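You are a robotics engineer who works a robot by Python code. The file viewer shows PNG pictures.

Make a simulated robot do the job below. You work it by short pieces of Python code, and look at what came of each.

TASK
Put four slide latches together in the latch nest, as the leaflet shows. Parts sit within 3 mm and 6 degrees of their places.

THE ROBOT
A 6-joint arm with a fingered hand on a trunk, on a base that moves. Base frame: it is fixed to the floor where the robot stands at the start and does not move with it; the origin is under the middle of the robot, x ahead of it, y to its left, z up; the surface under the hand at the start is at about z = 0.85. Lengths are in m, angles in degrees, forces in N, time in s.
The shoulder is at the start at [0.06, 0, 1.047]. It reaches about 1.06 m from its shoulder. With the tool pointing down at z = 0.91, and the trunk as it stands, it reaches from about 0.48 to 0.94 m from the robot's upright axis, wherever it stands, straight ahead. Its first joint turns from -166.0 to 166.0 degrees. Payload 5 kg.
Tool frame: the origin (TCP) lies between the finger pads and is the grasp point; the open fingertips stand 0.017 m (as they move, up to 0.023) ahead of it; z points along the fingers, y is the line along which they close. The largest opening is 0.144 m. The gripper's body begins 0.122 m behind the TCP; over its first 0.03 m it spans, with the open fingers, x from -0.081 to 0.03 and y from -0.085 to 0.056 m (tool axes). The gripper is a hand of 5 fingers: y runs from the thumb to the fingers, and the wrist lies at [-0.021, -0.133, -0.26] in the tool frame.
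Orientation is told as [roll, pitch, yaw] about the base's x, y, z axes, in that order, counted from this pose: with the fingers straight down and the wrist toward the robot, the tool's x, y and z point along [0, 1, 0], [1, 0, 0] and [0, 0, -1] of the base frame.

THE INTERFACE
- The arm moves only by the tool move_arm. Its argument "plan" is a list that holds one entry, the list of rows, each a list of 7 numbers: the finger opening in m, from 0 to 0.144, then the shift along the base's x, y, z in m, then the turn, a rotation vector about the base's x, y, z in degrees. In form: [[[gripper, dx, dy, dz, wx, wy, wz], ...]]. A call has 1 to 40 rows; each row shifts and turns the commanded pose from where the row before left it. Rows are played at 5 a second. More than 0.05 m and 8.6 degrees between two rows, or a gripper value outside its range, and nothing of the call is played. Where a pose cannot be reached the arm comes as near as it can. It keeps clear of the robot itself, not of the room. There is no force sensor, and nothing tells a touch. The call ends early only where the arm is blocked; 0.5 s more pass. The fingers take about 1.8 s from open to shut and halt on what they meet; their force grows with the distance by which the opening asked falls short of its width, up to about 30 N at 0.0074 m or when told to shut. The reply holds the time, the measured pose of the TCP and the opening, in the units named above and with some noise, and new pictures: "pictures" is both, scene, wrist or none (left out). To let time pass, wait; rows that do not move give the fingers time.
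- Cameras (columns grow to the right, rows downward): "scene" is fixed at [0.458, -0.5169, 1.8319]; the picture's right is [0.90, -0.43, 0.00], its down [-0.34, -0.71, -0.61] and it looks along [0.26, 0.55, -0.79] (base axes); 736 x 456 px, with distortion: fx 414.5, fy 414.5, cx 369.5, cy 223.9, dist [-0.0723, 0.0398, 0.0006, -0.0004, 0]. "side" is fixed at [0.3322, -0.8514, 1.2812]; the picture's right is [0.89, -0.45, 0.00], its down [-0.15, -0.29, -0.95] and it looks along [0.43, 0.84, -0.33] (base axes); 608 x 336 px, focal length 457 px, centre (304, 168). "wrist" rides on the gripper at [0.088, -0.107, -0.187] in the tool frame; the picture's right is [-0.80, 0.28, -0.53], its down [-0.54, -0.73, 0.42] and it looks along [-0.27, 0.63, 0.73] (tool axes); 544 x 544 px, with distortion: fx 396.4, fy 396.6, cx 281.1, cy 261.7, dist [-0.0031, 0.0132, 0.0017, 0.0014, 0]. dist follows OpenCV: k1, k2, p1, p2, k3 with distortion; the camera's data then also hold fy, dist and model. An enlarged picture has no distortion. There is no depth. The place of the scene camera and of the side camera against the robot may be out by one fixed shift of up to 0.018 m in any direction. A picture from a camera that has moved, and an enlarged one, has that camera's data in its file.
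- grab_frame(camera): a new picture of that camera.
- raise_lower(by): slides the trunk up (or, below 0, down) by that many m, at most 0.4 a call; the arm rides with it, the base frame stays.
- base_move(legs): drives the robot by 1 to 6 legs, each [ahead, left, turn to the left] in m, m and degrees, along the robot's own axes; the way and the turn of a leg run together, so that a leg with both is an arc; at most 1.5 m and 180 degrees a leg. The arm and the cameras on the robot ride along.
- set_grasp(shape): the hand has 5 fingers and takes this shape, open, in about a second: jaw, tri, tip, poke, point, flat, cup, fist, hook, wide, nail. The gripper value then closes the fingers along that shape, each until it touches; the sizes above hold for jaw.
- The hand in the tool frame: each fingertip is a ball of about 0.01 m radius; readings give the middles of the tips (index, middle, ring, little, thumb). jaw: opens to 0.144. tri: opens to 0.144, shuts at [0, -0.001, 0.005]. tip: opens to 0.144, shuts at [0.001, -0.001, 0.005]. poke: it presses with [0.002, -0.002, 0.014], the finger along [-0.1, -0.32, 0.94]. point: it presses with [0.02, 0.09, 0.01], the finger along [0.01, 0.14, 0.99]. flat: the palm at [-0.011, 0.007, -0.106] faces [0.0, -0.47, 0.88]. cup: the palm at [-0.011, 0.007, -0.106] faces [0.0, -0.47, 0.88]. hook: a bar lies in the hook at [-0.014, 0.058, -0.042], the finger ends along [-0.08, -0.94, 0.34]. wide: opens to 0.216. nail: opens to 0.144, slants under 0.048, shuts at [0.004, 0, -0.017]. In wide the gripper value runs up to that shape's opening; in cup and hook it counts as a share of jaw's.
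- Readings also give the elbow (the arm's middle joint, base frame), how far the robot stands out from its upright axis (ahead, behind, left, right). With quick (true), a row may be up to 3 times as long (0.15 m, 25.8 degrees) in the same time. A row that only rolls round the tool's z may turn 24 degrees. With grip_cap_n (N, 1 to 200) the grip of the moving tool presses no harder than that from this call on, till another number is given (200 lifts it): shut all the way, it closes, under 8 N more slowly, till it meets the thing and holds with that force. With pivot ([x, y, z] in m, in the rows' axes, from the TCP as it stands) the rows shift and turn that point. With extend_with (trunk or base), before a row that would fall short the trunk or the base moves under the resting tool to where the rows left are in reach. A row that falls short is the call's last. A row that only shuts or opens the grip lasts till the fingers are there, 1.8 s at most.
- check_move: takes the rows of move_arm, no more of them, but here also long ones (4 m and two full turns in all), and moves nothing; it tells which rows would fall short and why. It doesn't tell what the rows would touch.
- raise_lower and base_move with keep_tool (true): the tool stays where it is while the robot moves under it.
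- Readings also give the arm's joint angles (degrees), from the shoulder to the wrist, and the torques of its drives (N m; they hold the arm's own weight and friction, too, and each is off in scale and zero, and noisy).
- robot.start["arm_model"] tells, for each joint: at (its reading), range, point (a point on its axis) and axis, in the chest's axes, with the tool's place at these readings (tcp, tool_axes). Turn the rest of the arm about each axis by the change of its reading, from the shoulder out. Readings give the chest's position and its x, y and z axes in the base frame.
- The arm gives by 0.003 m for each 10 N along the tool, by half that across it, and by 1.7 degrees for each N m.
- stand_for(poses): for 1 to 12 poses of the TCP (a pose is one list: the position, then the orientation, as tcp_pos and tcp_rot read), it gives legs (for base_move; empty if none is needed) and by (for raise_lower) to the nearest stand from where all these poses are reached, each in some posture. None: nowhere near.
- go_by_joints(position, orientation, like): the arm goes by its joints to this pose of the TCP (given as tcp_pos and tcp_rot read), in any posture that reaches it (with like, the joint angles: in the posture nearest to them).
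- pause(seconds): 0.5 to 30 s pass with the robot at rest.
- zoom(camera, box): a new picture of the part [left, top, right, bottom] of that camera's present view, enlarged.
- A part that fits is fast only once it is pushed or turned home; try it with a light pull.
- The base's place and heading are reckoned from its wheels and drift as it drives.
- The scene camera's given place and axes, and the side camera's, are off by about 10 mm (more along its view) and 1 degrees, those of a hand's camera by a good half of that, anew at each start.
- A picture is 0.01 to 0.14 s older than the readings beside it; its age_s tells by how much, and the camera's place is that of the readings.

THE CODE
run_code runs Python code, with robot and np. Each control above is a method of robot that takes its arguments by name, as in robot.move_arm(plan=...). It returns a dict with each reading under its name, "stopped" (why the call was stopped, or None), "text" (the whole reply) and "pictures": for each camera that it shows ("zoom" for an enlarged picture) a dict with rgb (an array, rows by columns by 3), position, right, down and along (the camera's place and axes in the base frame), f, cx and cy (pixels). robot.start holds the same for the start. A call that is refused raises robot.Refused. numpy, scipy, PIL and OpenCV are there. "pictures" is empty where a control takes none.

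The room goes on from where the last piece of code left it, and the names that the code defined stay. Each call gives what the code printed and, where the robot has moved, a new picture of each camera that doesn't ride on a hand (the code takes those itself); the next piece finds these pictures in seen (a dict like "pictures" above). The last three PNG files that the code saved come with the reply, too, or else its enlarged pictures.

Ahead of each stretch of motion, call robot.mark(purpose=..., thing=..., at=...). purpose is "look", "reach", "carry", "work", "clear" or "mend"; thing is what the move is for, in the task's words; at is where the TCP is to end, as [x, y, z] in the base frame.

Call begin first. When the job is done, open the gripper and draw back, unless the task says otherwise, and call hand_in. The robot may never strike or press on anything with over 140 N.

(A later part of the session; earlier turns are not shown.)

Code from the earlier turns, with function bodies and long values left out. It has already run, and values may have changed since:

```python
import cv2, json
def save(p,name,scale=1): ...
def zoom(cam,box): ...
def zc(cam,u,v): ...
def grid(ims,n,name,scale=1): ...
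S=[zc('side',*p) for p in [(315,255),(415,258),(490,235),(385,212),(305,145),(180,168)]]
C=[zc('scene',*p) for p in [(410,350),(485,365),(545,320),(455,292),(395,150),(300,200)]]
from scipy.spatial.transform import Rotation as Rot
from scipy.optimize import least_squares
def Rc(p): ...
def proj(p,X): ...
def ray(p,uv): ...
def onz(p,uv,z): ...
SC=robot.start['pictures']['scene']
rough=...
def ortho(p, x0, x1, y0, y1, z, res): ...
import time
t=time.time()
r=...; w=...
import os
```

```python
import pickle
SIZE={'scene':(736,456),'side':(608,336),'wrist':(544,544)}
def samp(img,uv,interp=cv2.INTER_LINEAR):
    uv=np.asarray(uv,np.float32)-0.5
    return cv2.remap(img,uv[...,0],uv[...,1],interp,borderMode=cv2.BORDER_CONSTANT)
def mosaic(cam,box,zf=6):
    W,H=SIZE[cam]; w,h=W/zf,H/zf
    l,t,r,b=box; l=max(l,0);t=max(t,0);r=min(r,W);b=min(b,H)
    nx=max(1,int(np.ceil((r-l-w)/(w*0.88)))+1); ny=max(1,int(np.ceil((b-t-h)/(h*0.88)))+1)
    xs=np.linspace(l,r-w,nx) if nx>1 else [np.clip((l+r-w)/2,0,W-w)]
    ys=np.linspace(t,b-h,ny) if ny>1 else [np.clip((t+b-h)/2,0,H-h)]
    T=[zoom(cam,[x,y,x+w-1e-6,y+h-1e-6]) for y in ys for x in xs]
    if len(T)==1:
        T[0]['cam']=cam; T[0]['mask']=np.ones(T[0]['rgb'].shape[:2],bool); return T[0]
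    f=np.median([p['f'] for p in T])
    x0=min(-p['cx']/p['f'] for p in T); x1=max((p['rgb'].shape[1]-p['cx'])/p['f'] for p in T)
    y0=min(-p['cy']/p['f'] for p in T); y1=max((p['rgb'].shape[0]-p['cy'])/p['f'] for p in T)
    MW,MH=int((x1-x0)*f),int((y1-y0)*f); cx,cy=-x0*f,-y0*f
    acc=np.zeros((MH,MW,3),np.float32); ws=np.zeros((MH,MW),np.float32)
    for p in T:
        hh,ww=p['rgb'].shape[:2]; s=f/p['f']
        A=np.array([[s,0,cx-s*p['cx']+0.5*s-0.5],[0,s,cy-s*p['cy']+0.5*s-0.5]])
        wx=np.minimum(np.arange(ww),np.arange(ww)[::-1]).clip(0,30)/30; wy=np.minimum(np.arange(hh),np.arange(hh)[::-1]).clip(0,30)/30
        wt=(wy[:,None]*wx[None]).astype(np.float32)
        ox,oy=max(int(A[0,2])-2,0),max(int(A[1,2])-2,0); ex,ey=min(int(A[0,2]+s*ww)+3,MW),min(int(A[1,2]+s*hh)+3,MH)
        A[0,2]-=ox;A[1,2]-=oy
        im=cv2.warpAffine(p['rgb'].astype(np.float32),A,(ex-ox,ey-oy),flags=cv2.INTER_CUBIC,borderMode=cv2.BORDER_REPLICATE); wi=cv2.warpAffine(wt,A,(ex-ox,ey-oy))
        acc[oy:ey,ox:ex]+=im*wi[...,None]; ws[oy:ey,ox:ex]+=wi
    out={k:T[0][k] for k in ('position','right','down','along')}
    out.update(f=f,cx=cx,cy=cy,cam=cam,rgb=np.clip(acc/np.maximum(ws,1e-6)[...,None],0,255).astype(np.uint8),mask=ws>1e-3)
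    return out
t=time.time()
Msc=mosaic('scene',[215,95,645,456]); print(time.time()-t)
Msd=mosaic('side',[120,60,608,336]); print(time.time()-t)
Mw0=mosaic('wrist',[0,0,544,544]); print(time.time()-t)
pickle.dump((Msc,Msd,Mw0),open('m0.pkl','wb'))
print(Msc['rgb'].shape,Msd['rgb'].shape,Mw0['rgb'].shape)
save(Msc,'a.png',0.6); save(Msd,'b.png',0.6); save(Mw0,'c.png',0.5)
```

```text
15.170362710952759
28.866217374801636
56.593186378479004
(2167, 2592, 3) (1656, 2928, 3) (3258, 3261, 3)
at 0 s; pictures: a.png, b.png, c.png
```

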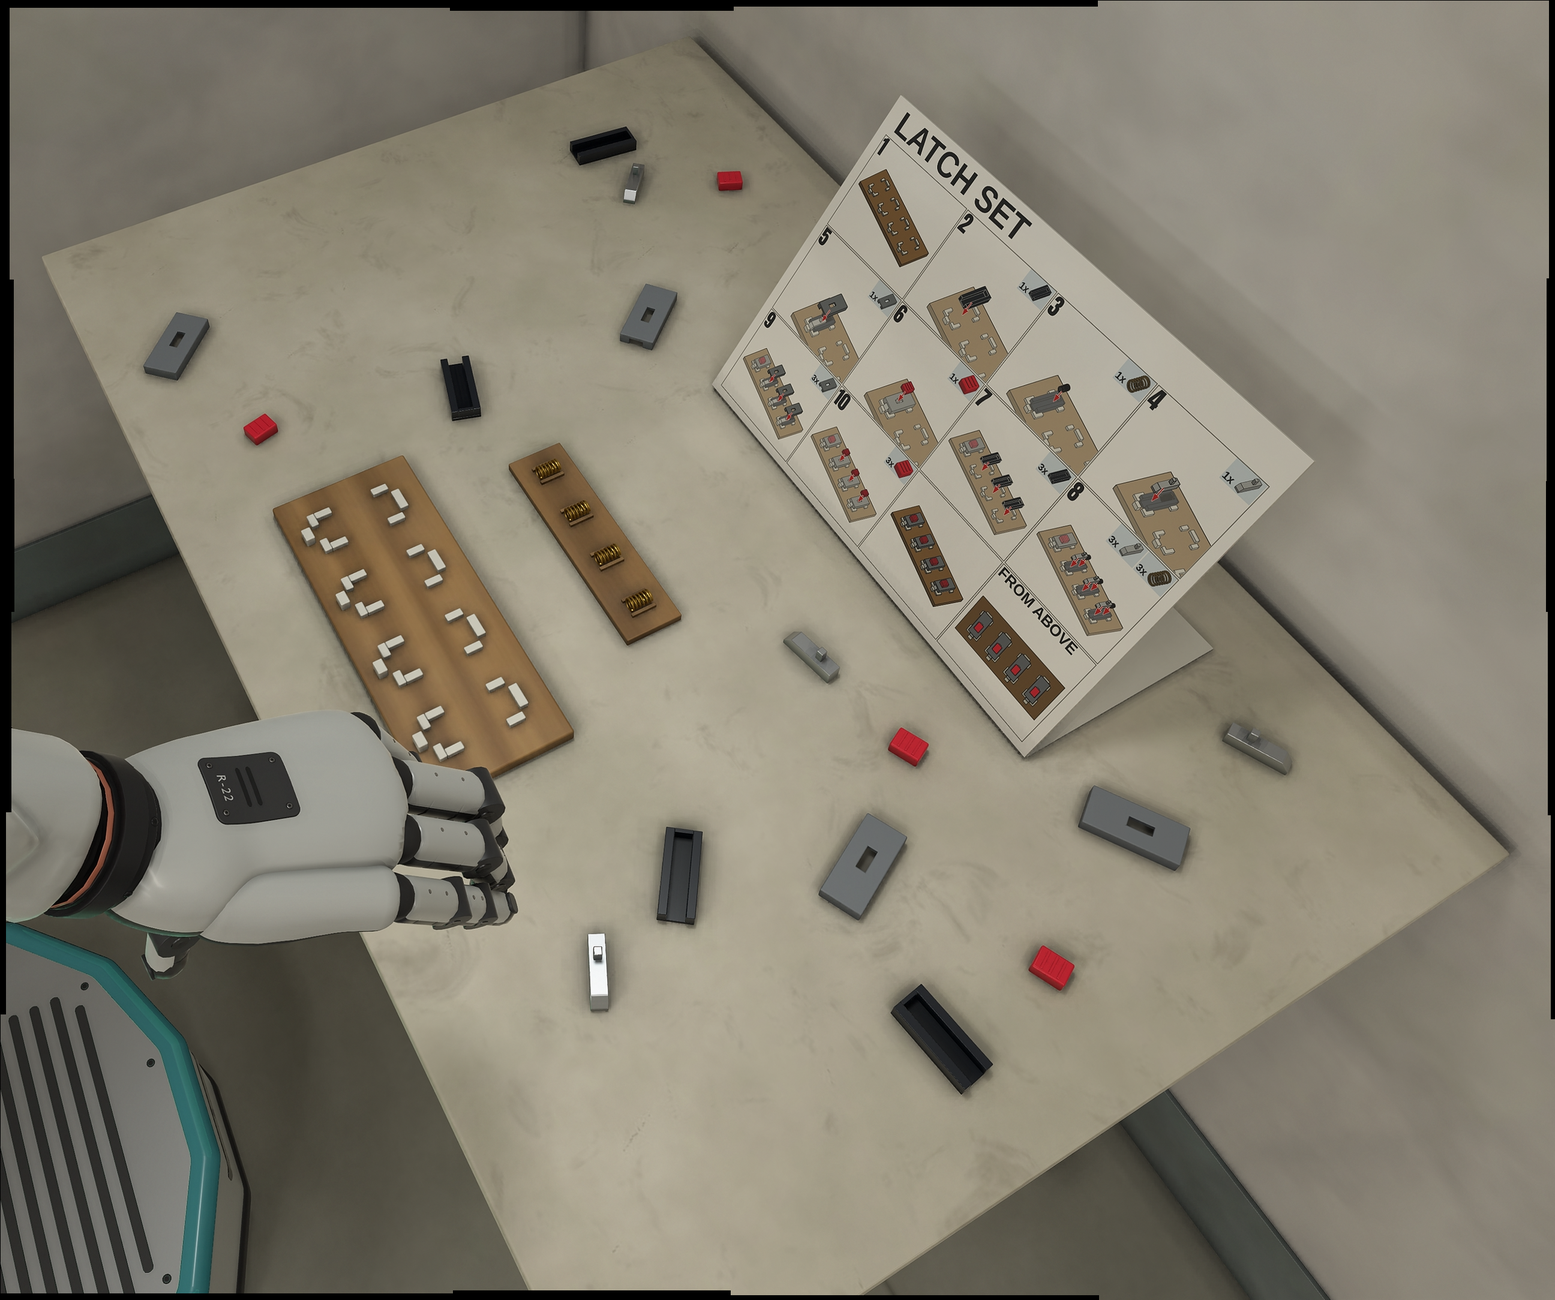

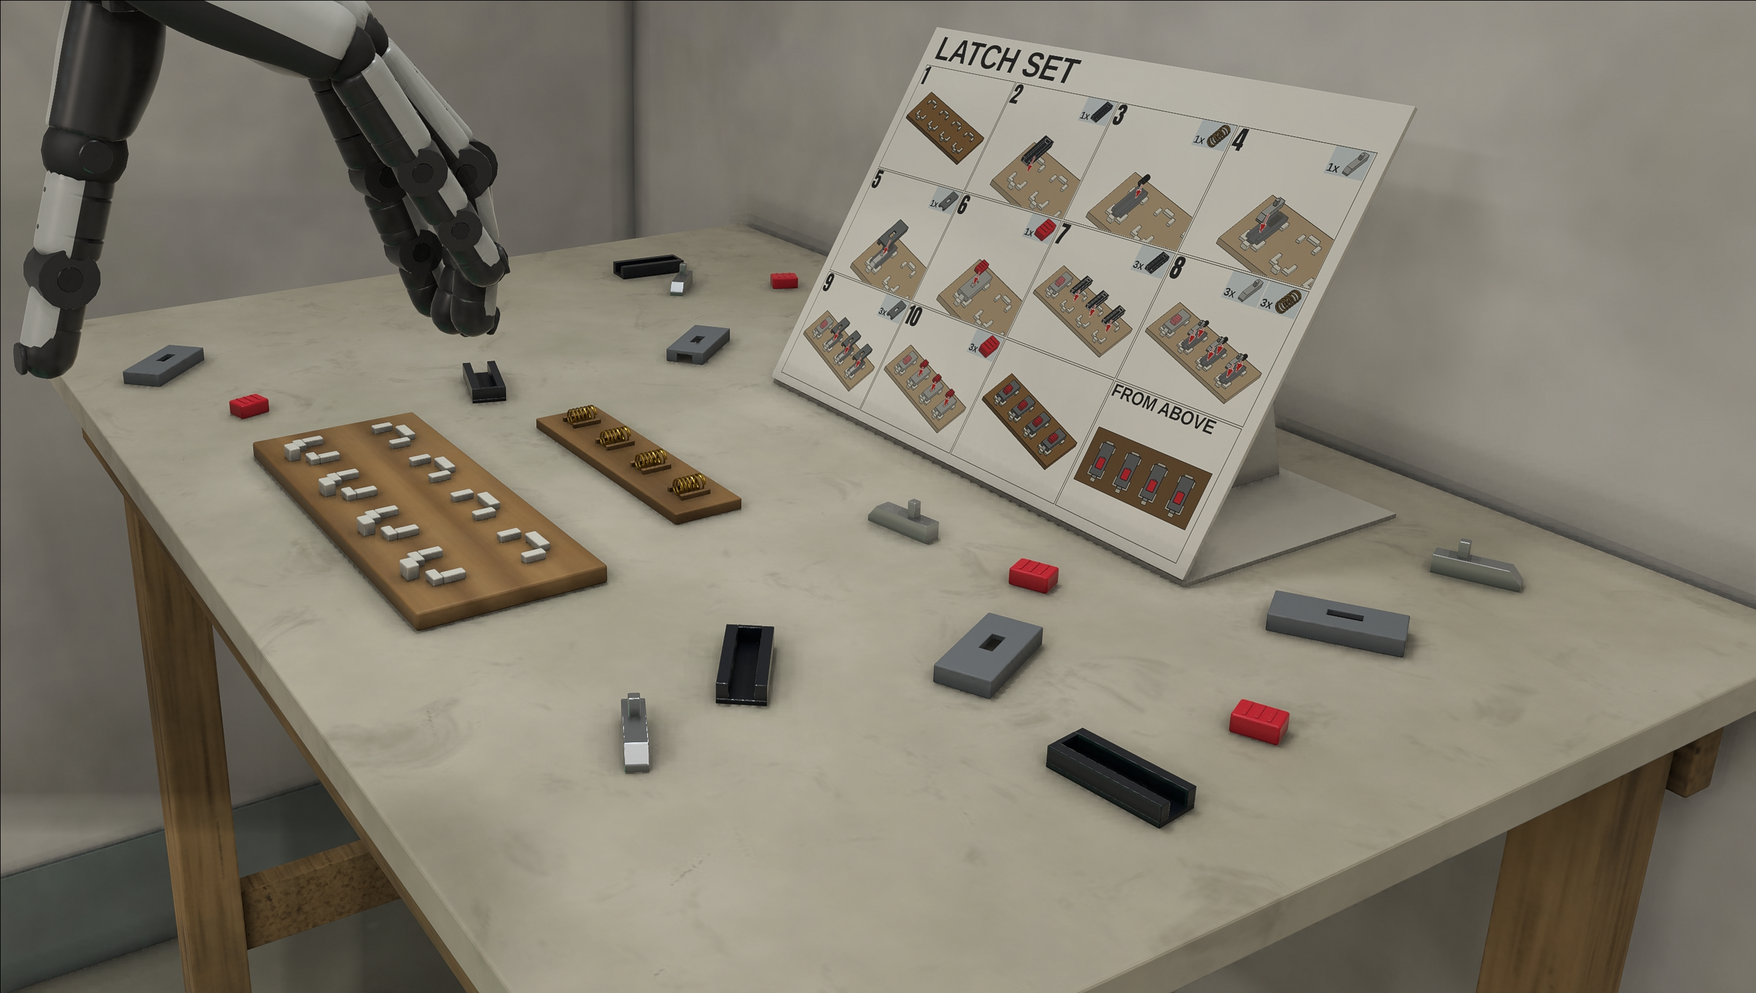

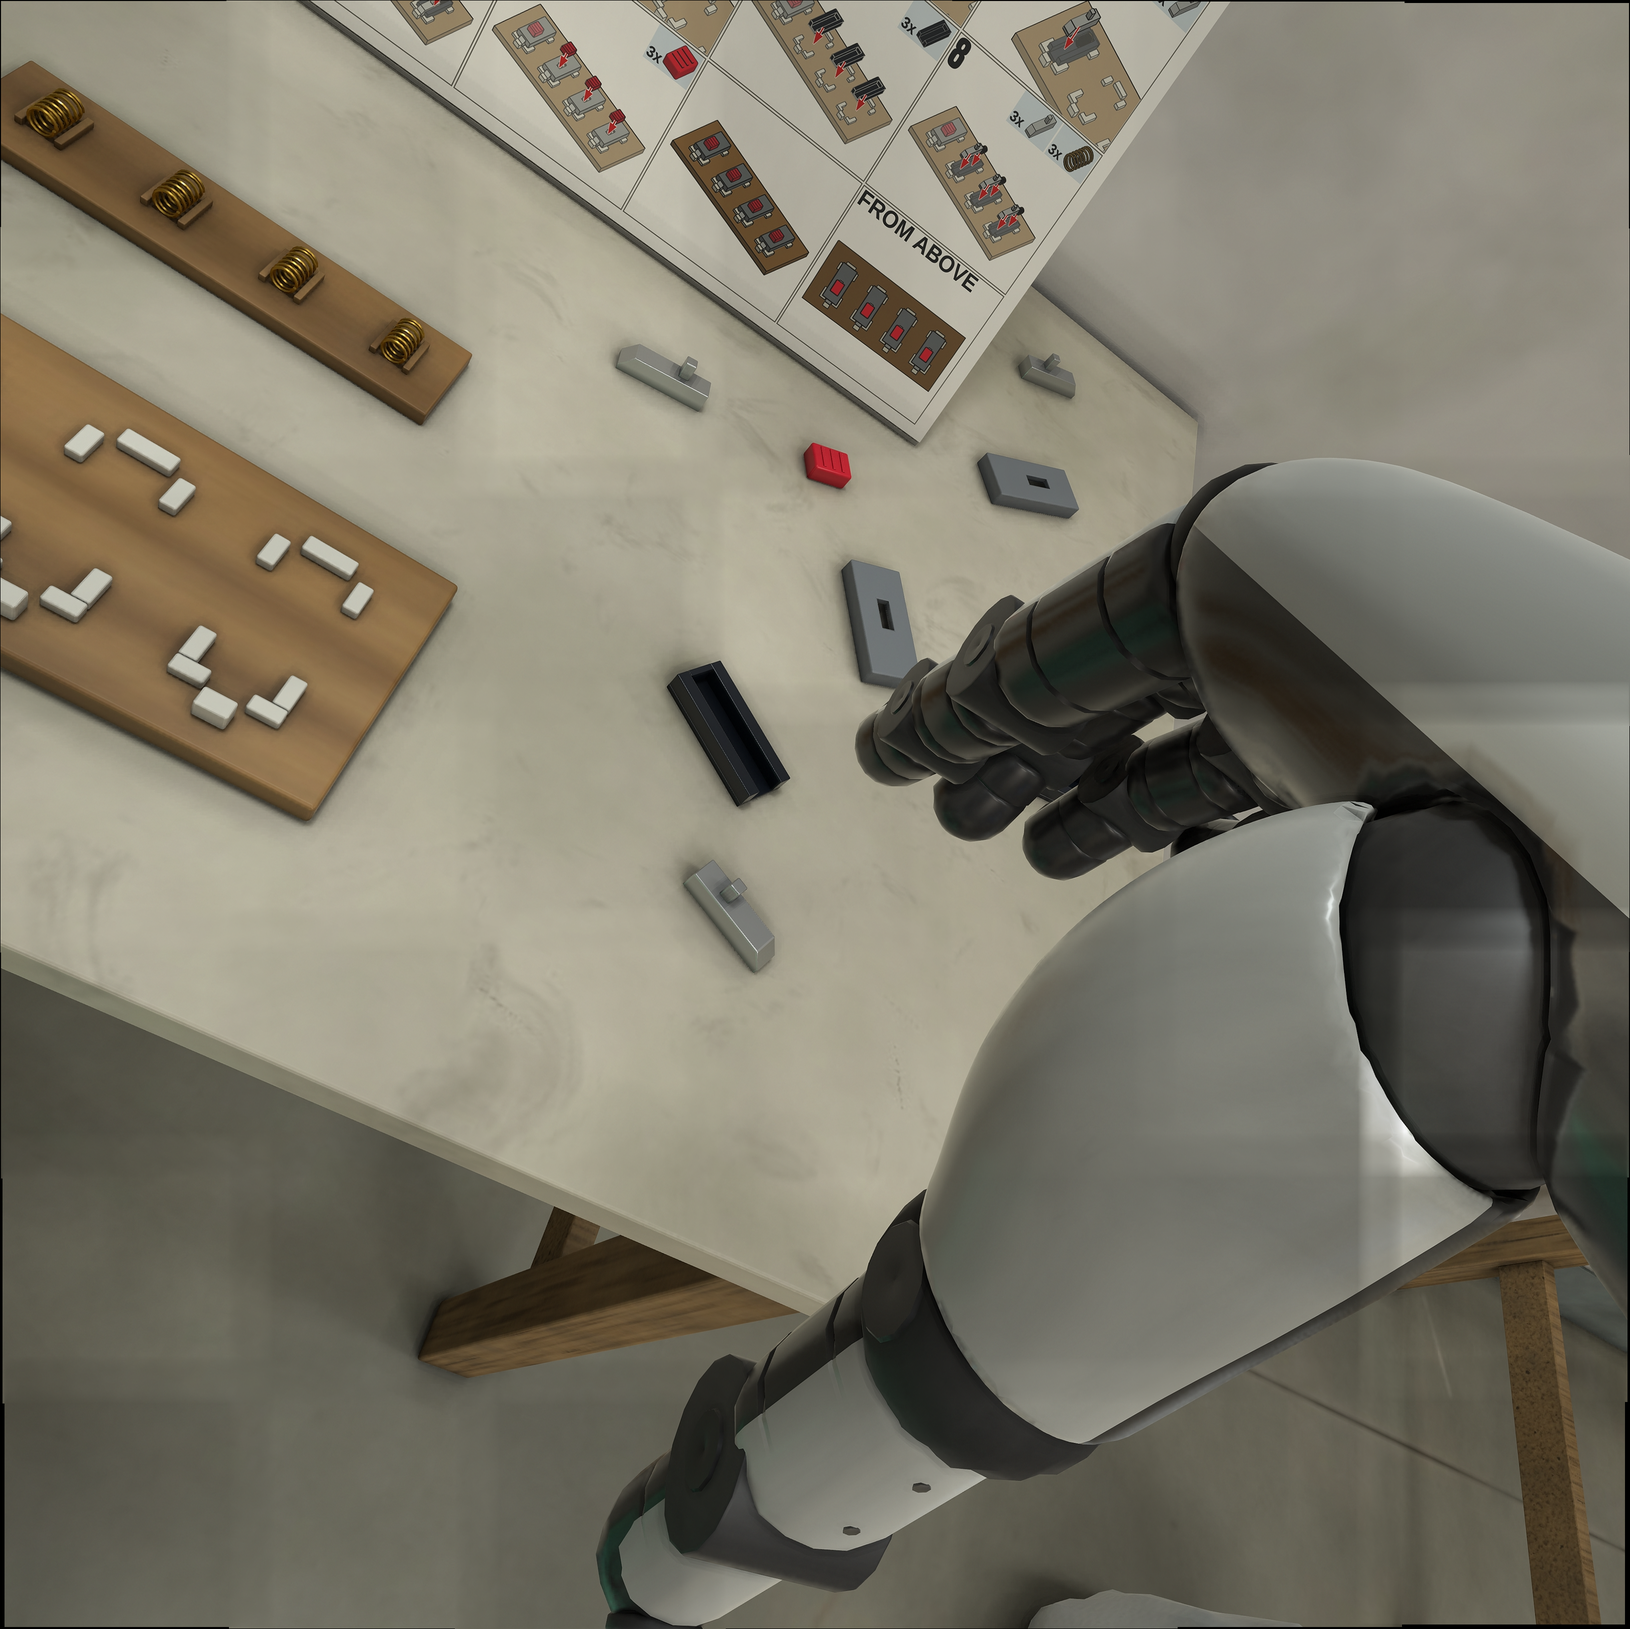

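```python
pts={
'P1':{'sc':(273,509),'sd':(253,442)},'P2':{'sc':(403,456),'sd':(413,412)},
'P3':{'sc':(574,733),'sd':(607,568),'w':(458,587)},'P4':{'sd':(417,614),'w':(314,811)},
'Q1':{'sc':(509,464),'sd':(537,418)},'Q2':{'sc':(559,443),'w':(31,61)},
'Q3':{'sc':(681,617),'sd':(741,499),'w':(472,355)},'Q4':{'sc':(628,638),'sd':(677,515),'w':(424,416)},
'L1':{'sc':(901,95),'sd':(938,27)},'L2':{'sc':(1314,461),'sd':(1413,106)},'L3':{'sc':(1024,755),'sd':(1184,578),'w':(920,438)},'L4':{'sc':(712,384),'sd':(772,376)},
'T1':{'sc':(1509,853),'w':(1197,418)},'F':{'sc':(1213,649),'sd':(1396,515)},
'pinB1':{'sc':(597,951),'sd':(634,696),'w':(739,884)},'pinB2':{'sc':(821,651),'sd':(914,502),'w':(691,361)},'pinB3':{'sc':(1254,732),'sd':(1465,542),'w':(1054,356)},
'K1':{'sc':(909,743),'sd':(1034,568),'w':(830,461)}}
scl={'sc':0.6,'sd':0.6,'w':0.5}; M0={'sc':Msc,'sd':Msd,'w':Mw0}
def withpose(p,R,t):
    q=dict(p); q['position']=np.array(t); q['right'],q['down'],q['along']=R[:,0],R[:,1],R[:,2]; return q
def pert(p,d):
    return withpose(p,Rot.from_rotvec(d[3:]).as_matrix()@Rc(p),p['position']+d[:3])
def tri(obs):
    A=np.zeros((3,3));b=np.zeros(3)
    for p,uv in obs:
        d=ray(p,uv)[0]; P=np.eye(3)-np.outer(d,d); A+=P; b+=P@p['position']
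    return np.linalg.solve(A,b)
names=list(pts)
X0=np.array([tri([(M0[c],np.array(uv)/scl[c]) for c,uv in pts[n].items()]) for n in names])
def res(x):
    cams={c:pert(M0[c],x[6*i:6*i+6]) for i,c in enumerate(M0)}; X=x[18:].reshape(-1,3); r=[]
    for n,P in zip(names,X):
        for c,uv in pts[n].items(): r+=list((proj(cams[c],P)[0]-np.array(uv)/scl[c])/2)
    for i,s in enumerate([1,1,0.5]): r+=list(x[6*i:6*i+3]/(0.007*s))+list(x[6*i+3:6*i+6]/(0.01*s))
    zz=X[:4,2]; r+=list((zz-zz.mean())/0.0003); zz=X[4:8,2]; r+=list((zz-zz.mean())/0.0003)
    return np.array(r)
s=least_squares(res,np.r_[np.zeros(18),X0.ravel()],loss='soft_l1',x_scale=0.01)
print(s.x[:18].reshape(3,6)); X1=dict(zip(names,s.x[18:].reshape(-1,3)))
for n in names: print(n,X1[n])
print(np.abs(res(s.x)).max(),res(s.x).std())
M1={c:pert(M0[c],s.x[6*i:6*i+6]) for i,c in enumerate(M0)}
```

```text
[[ 0.0041  0.0002 -0.0072 -0.0022 -0.0062  0.006 ]
 [ 0.0029 -0.0041  0.0016 -0.0101  0.0078  0.0028]
 [-0.0017  0.0009  0.0009 -0.0016 -0.0031 -0.0057]]
P1 [0.5534 0.2092 0.8677]
P2 [0.67   0.2156 0.8677]
P3 [ 0.6886 -0.0773  0.8676]
P4 [ 0.5717 -0.0847  0.8677]
Q1 [0.7485 0.1729 0.8639]
Q2 [0.7967 0.176  0.8639]
Q3 [ 0.8086 -0.0204  0.8639]
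Q4 [ 0.7606 -0.023   0.8638]
L1 [1.0952 0.1924 1.1177]
L2 [ 1.126  -0.2191  1.1192]
L3 [ 0.9796 -0.2313  0.8634]
L4 [0.9475 0.18   0.8622]
T1 [ 1.248  -0.4355  0.8565]
F [ 1.1682 -0.2179  0.8589]
pinB1 [ 0.6314 -0.2321  0.8793]
pinB2 [ 0.8844 -0.1003  0.8785]
pinB3 [ 1.1345 -0.2913  0.8777]
K1 [ 0.9063 -0.1887  0.8666]
2.7085029621368903 0.5170230846961572
at 0 s; pictures: none, as the robot has not moved
```

```python
def gray(p):
    if '_g' not in p or p['_g'].shape!=p['rgb'].shape[:2]: p['_g']=cv2.cvtColor(p['rgb'],cv2.COLOR_RGB2GRAY).astype(np.float32)
    return p['_g']
for c in M0: gray(M0[c]); M1[c]['_g']=M0[c]['_g']
def planeimg(p,o,ex,ey,na,nb,res,color=False):
    A,B=np.meshgrid(np.arange(na)*res,np.arange(nb)*res)
    P=o+A[...,None]*ex+B[...,None]*ey
    uv=proj(p,P.reshape(-1,3)).reshape(nb,na,2)
    front=((P-p['position'])@p['along'])>0.02
    uv[~front]=-100
    im=samp(p['rgb'] if color else gray(p),uv)
    m=samp(p['mask'].astype(np.float32),uv)>0.99
    return im,m
def subpix(Rm):
    _,mx,_,(x,y)=cv2.minMaxLoc(Rm)
    if x<1 or y<1 or x>=Rm.shape[1]-1 or y>=Rm.shape[0]-1: return None
    Z=Rm[y-1:y+2,x-1:x+2].astype(float)
    g=np.array([(Z[1,2]-Z[1,0])/2,(Z[2,1]-Z[0,1])/2]); Hh=np.array([[Z[1,2]+Z[1,0]-2*Z[1,1],(Z[2,2]+Z[0,0]-Z[0,2]-Z[2,0])/4],[0,Z[2,1]+Z[0,1]-2*Z[1,1]]]); Hh[1,0]=Hh[0,1]
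    ev=np.linalg.eigvalsh(-Hh)
    if ev[0]<=1e-6: return None
    d=-np.linalg.solve(Hh,g)
    if np.abs(d).max()>1: return None
    return x+d[0],y+d[1],mx,ev
def match_plane(pa,pb,o,ex,ey,la,lb,res,half,srch,step,kind,s1=1.0,s2=6,thr=0.75):
    na,nb=int(la/res),int(lb/res); I=[];K=[]
    for p in (pa,pb):
        im,m=planeimg(p,o,ex,ey,na,nb,res)
        if kind=='table':
            col,_=planeimg(p,o,ex,ey,na,nb,res,True); col=col.astype(np.float32)
            ok=(im>95)&(col[...,0]-col[...,2]>8)&(col[...,0]-col[...,1]<16)&(col[...,0]-col[...,2]<45)
            g=cv2.GaussianBlur(im,(0,0),1); gm=np.hypot(cv2.Sobel(g,cv2.CV_32F,1,0),cv2.Sobel(g,cv2.CV_32F,0,1))/8
            bad=cv2.dilate((~ok|(gm>7)).astype(np.uint8),np.ones((int(0.02/res)|1,)*2,np.uint8))>0
            m=m&~bad
        I.append(cv2.GaussianBlur(im,(0,0),s1)-cv2.GaussianBlur(im,(0,0),s2)); K.append(m)
    out=[]; e=half+srch
    for j in range(e,nb-e-1,step):
        for i in range(e,na-e-1,step):
            if not(K[0][j-half:j+half+1,i-half:i+half+1].all() and K[1][j-half:j+half+1,i-half:i+half+1].all()): continue
            T=I[0][j-half:j+half+1,i-half:i+half+1]
            if T.std()<(0.5 if kind=='table' else 4): continue
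            sp=subpix(cv2.matchTemplate(I[1][j-e:j+e+1,i-e:i+e+1],T,cv2.TM_CCOEFF_NORMED))
            if sp is None or sp[2]<thr or sp[3][0]<0.15*sp[3][1]: continue
            Pa=o+i*res*ex+j*res*ey; Pb=Pa+(sp[0]-srch)*res*ex+(sp[1]-srch)*res*ey
            out.append(np.r_[proj(pa,Pa)[0],proj(pb,Pb)[0],Pa,Pb,sp[2]])
    return np.array(out).reshape(-1,11)
EX,EY,EZ=np.eye(3)
lo=X1['L1']; lx=X1['L2']-lo; LA=np.linalg.norm(lx); lx/=LA; ly=X1['L4']-lo; ly-=lx*(ly@lx); LB=np.linalg.norm(ly); ly/=LB
MT={}
for a,b in (('sc','sd'),('sc','w'),('sd','w')):
    MT[a,b,'t']=m=match_plane(M1[a],M1[b],np.array([0.45,-0.45,0.8565]),EX,EY,0.8,1.1,0.0006,25,8,20,'table',1.3,7,0.7)
    print(a,b,len(m),(m[:,7:10]-m[:,4:7]).mean(0),(m[:,7:10]-m[:,4:7]).std(0))
    MT[a,b,'l']=m=match_plane(M1[a],M1[b],lo,lx,ly,LA,LB,0.0004,20,10,25,'leaf',1.2,6,0.85)
    print(a,b,len(m),(m[:,7:10]-m[:,4:7]).mean(0),(m[:,7:10]-m[:,4:7]).std(0))
im,_=planeimg(M1['sd'],lo,lx,ly,int(LA/0.00022),int(LB/0.00022),0.00022,True); save(im,'a.png')
im,_=planeimg(M1['sc'],lo,lx,ly,int(LA/0.00022),int(LB/0.00022),0.00022,True); save(im,'b.png')
```

```text
sc sd 1097 [-0.0005 -0.0008  0.    ] [0.0004 0.0013 0.    ]
sc sd 563 [-0.0002 -0.0003 -0.0003] [0.0001 0.0001 0.0002]
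sc w 315 [-0.0005 -0.0006  0.    ] [0.0007 0.0004 0.    ]
sc w 210 [-0.0003 -0.0009 -0.0007] [0.0002 0.0004 0.0003]
sd w 348 [-0.0002 -0.0008  0.    ] [0.0008 0.0007 0.    ]
sd w 211 [-0.     -0.0007 -0.0001] [0.0001 0.0003 0.0002]
at 0 s; pictures: a.png, b.png
```

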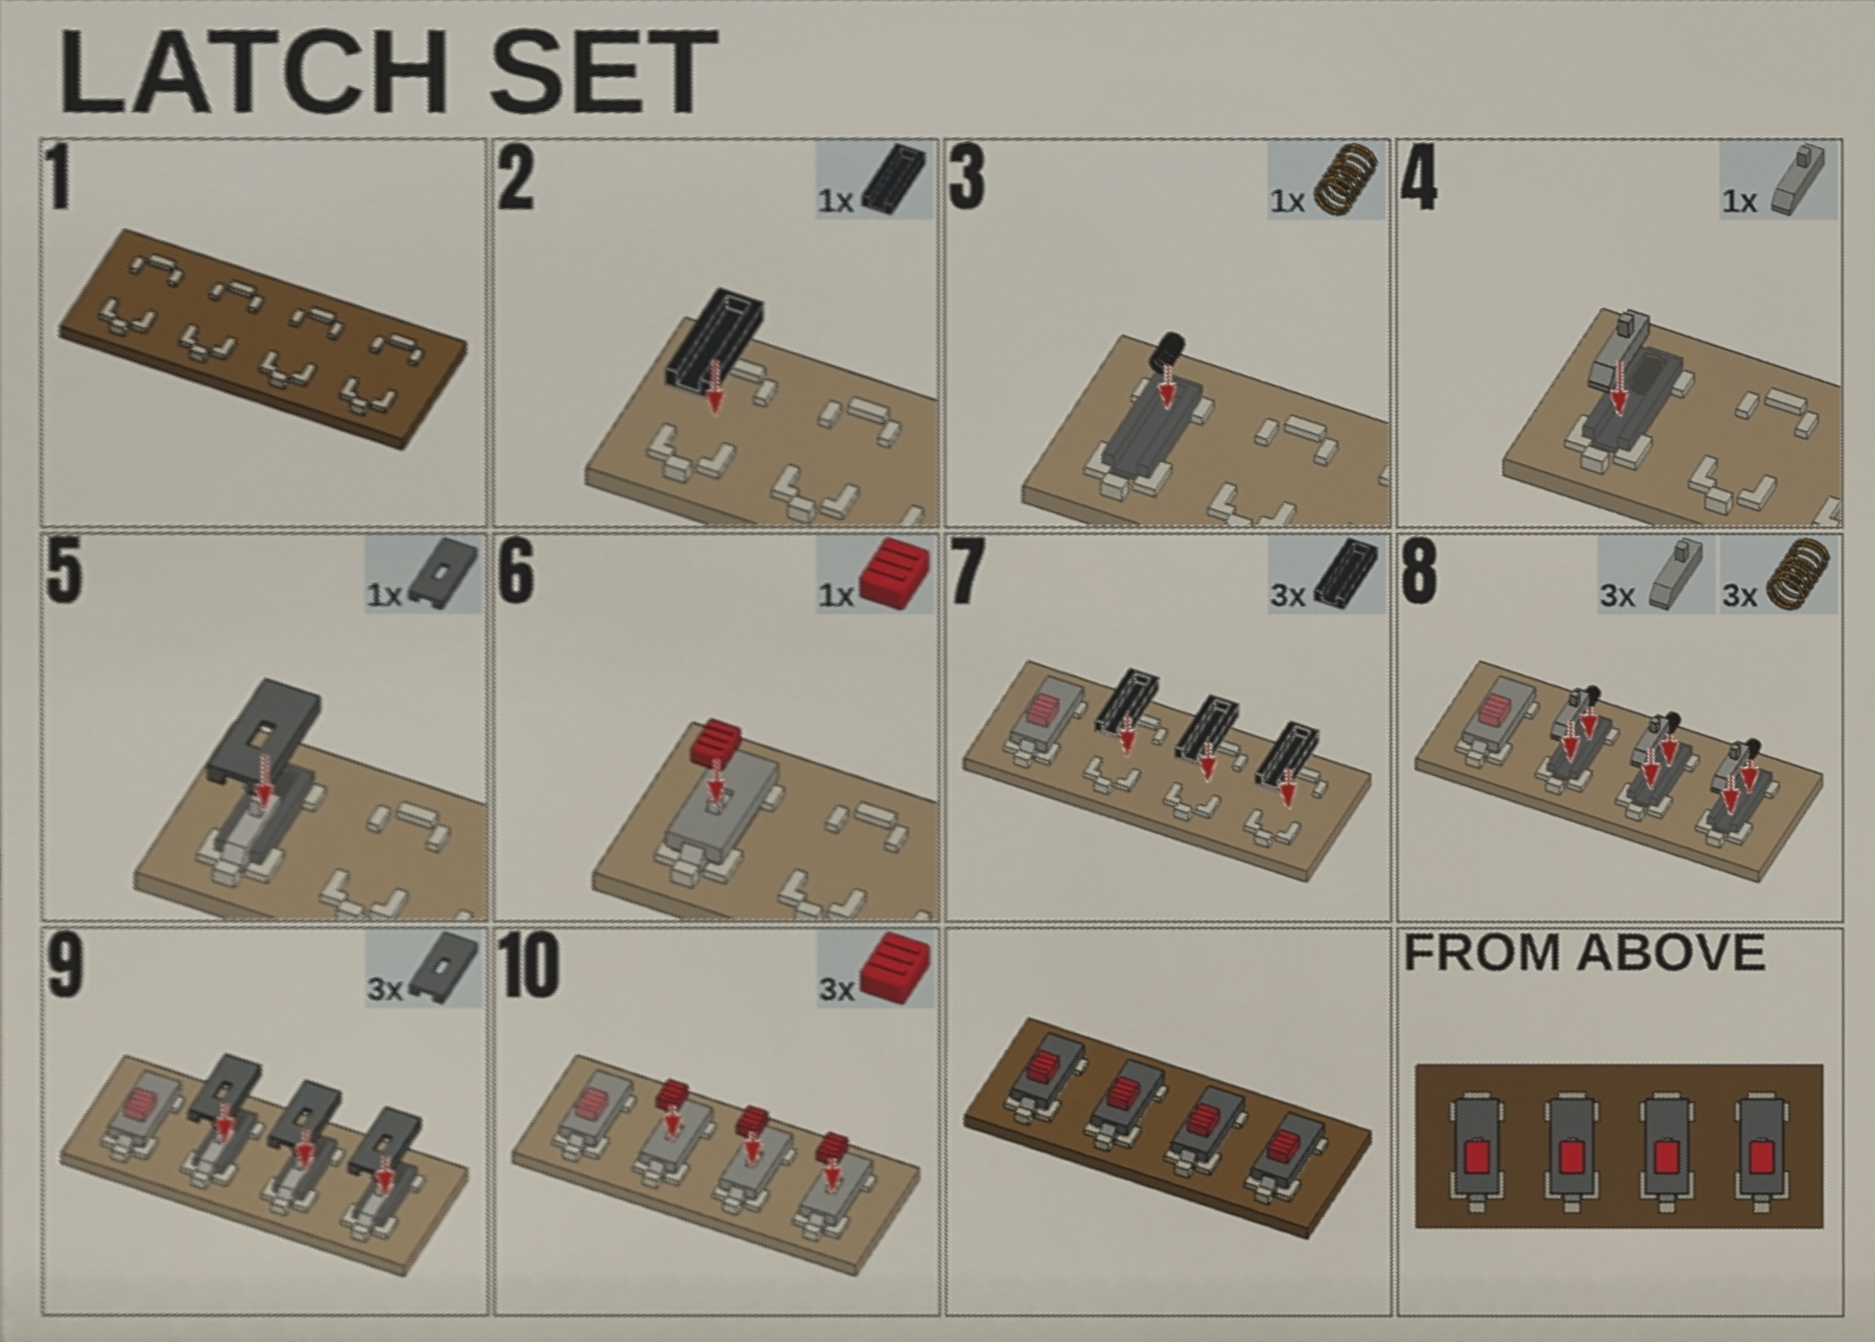

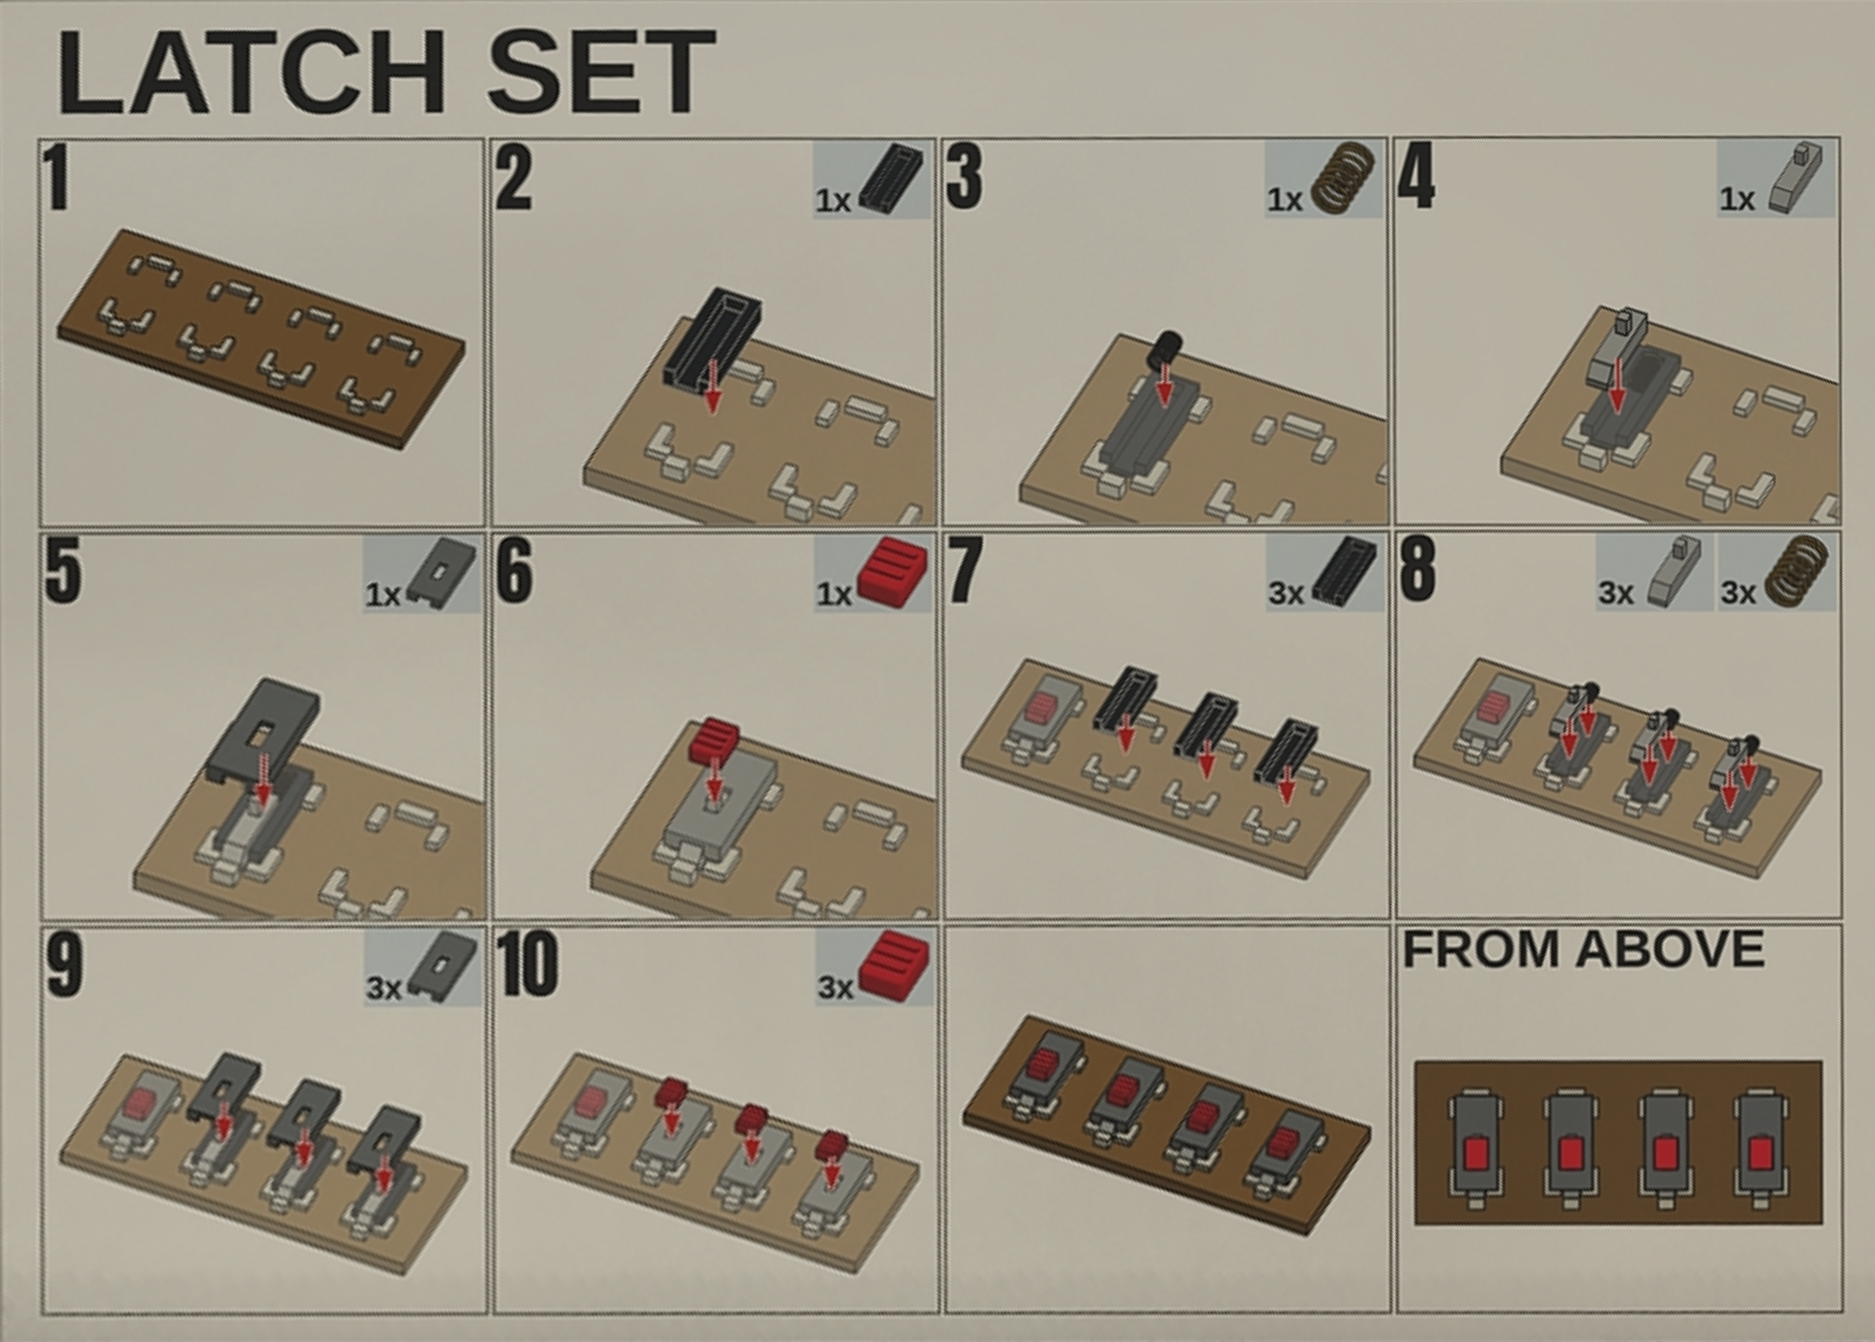

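```python
ln0=np.cross(lx,ly); 
def onplane(p,uv,n,d):
    r=ray(p,uv); t=(d-p['position']@n)/(r@n); return p['position']+r*t[:,None]
def unpack(x,fs=False):
    cams={c:pert(M0[c],x[6*i:6*i+6]) for i,c in enumerate(M0)}
    if fs:
        for i,c in enumerate(M0): cams[c]['f']=cams[c]['f']*(1+x[22+i])
    n=ln0+x[19]*lx+x[20]*ly; n/=np.linalg.norm(n)
    return cams,x[18],n,n@(lo+0.2*lx+0.15*ly)+x[21]
def res2(x,fs=False,sep=False):
    cams,zt,n,d=unpack(x,fs); r=[]
    for (a,b,k),m in MT.items():
        nn,dd=(EZ,zt) if k=='t' else (n,d)
        Pa=onplane(cams[a],m[:,0:2],nn,dd); Pb=onplane(cams[b],m[:,2:4],nn,dd)
        r.append(((proj(cams[b],Pa)-m[:,2:4])/(0.7 if k=='t' else 0.3)).ravel())
    if sep: return r
    for i,s in enumerate([1,1,0.5]): r+=[x[6*i:6*i+3]/(0.007*s),x[6*i+3:6*i+6]/(0.01*s)]
    return np.concatenate(r)
for fs in (True,False):
    x0=np.r_[s.x[:18],0.8565,0,0,0,[0]*(3*fs)]
    s2=least_squares(res2,x0,loss='cauchy',x_scale=0.01,args=(fs,))
    print(s2.x[:18].reshape(3,6),s2.x[18:],s2.cost)
    print([round(1.48*np.median(np.abs(r)),2) for r in res2(s2.x,fs,True)])
M2,ZT,LN,LD=unpack(s2.x)
```

```text
[[ 0.0031 -0.0035 -0.015   0.0038 -0.0058  0.0035]
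 [ 0.0027 -0.0003 -0.001  -0.0069  0.0084  0.0008]
 [-0.0014  0.0008  0.001  -0.0024 -0.0033 -0.0078]] [ 0.8598  0.0006 -0.0019 -0.0055  0.0012  0.0009  0.0018] 686.600884443219
[np.float64(0.28), np.float64(0.48), np.float64(0.75), np.float64(0.67), np.float64(0.63), np.float64(0.65)]
[[ 0.0027 -0.0035 -0.0149  0.0044 -0.0063  0.0038]
 [ 0.0026 -0.0003 -0.001  -0.0067  0.0083  0.001 ]
 [-0.0013  0.0008  0.001  -0.0019 -0.0029 -0.0075]] [ 0.8597  0.0007 -0.0025 -0.0051] 696.3789634482588
[np.float64(0.28), np.float64(0.51), np.float64(0.77), np.float64(0.69), np.float64(0.62), np.float64(0.65)]
at 0 s; pictures: none, as the robot has not moved
```

```python
def crop(p,X,half,scale=1,gain=None):
    uv=proj(p,X)[0]; d=(np.array(X)-p['position'])@p['along']; n=half*p['f']/d
    N=int(scale); s=N/(2*n)
    A=np.array([[s,0,N/2-s*uv[0]+0.5*s-0.5],[0,s,N/2-s*uv[1]+0.5*s-0.5]])
    im=cv2.warpAffine(p['rgb'],A,(N,N),flags=cv2.INTER_CUBIC)
    if gain: im=(255*(im/255.)**gain).astype(np.uint8)
    q={k:p[k] for k in ('position','right','down','along')}
    q.update(f=p['f']*s,cx=(p['cx']-uv[0])*s+N/2,cy=(p['cy']-uv[1])*s+N/2,rgb=im)
    return q
scp={'H1':(680,875),'H2':(941,1038),'H3':(461,387),'H4':(603,145),'B1':(598,972),'B2':(811,657),'B3':(1257,750),'B4':(633,184),
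 'C1':(863,866),'C2':(1134,827),'C3':(649,316),'C4':(177,345),'K1':(909,746),'K2':(1052,967),'K3':(261,428),'K4':(730,180),
 'S1':(547,470),'S2':(576,511),'S3':(607,555),'S4':(639,600),'N4':(468,716),'N1':(354,519)}
RP={k:onz(M2['sc'],np.array(v)/0.6,ZT+(0.007 if k[0] not in 'SN' else 0.013))[0] for k,v in scp.items()}
grid([crop(M2[c],RP[k],h,560,g) for k,h,g in (('H1',0.042,0.6),('B1',0.033,None),('C1',0.045,None)) for c in M2],3,'a.png')
grid([crop(M2[c],RP[k],h,560,g) for k,h,g in (('N4',0.055,None),('S4',0.022,None),('K1',0.02,None)) for c in M2],3,'b.png')
```

```text
at 0 s; pictures: a.png, b.png
```

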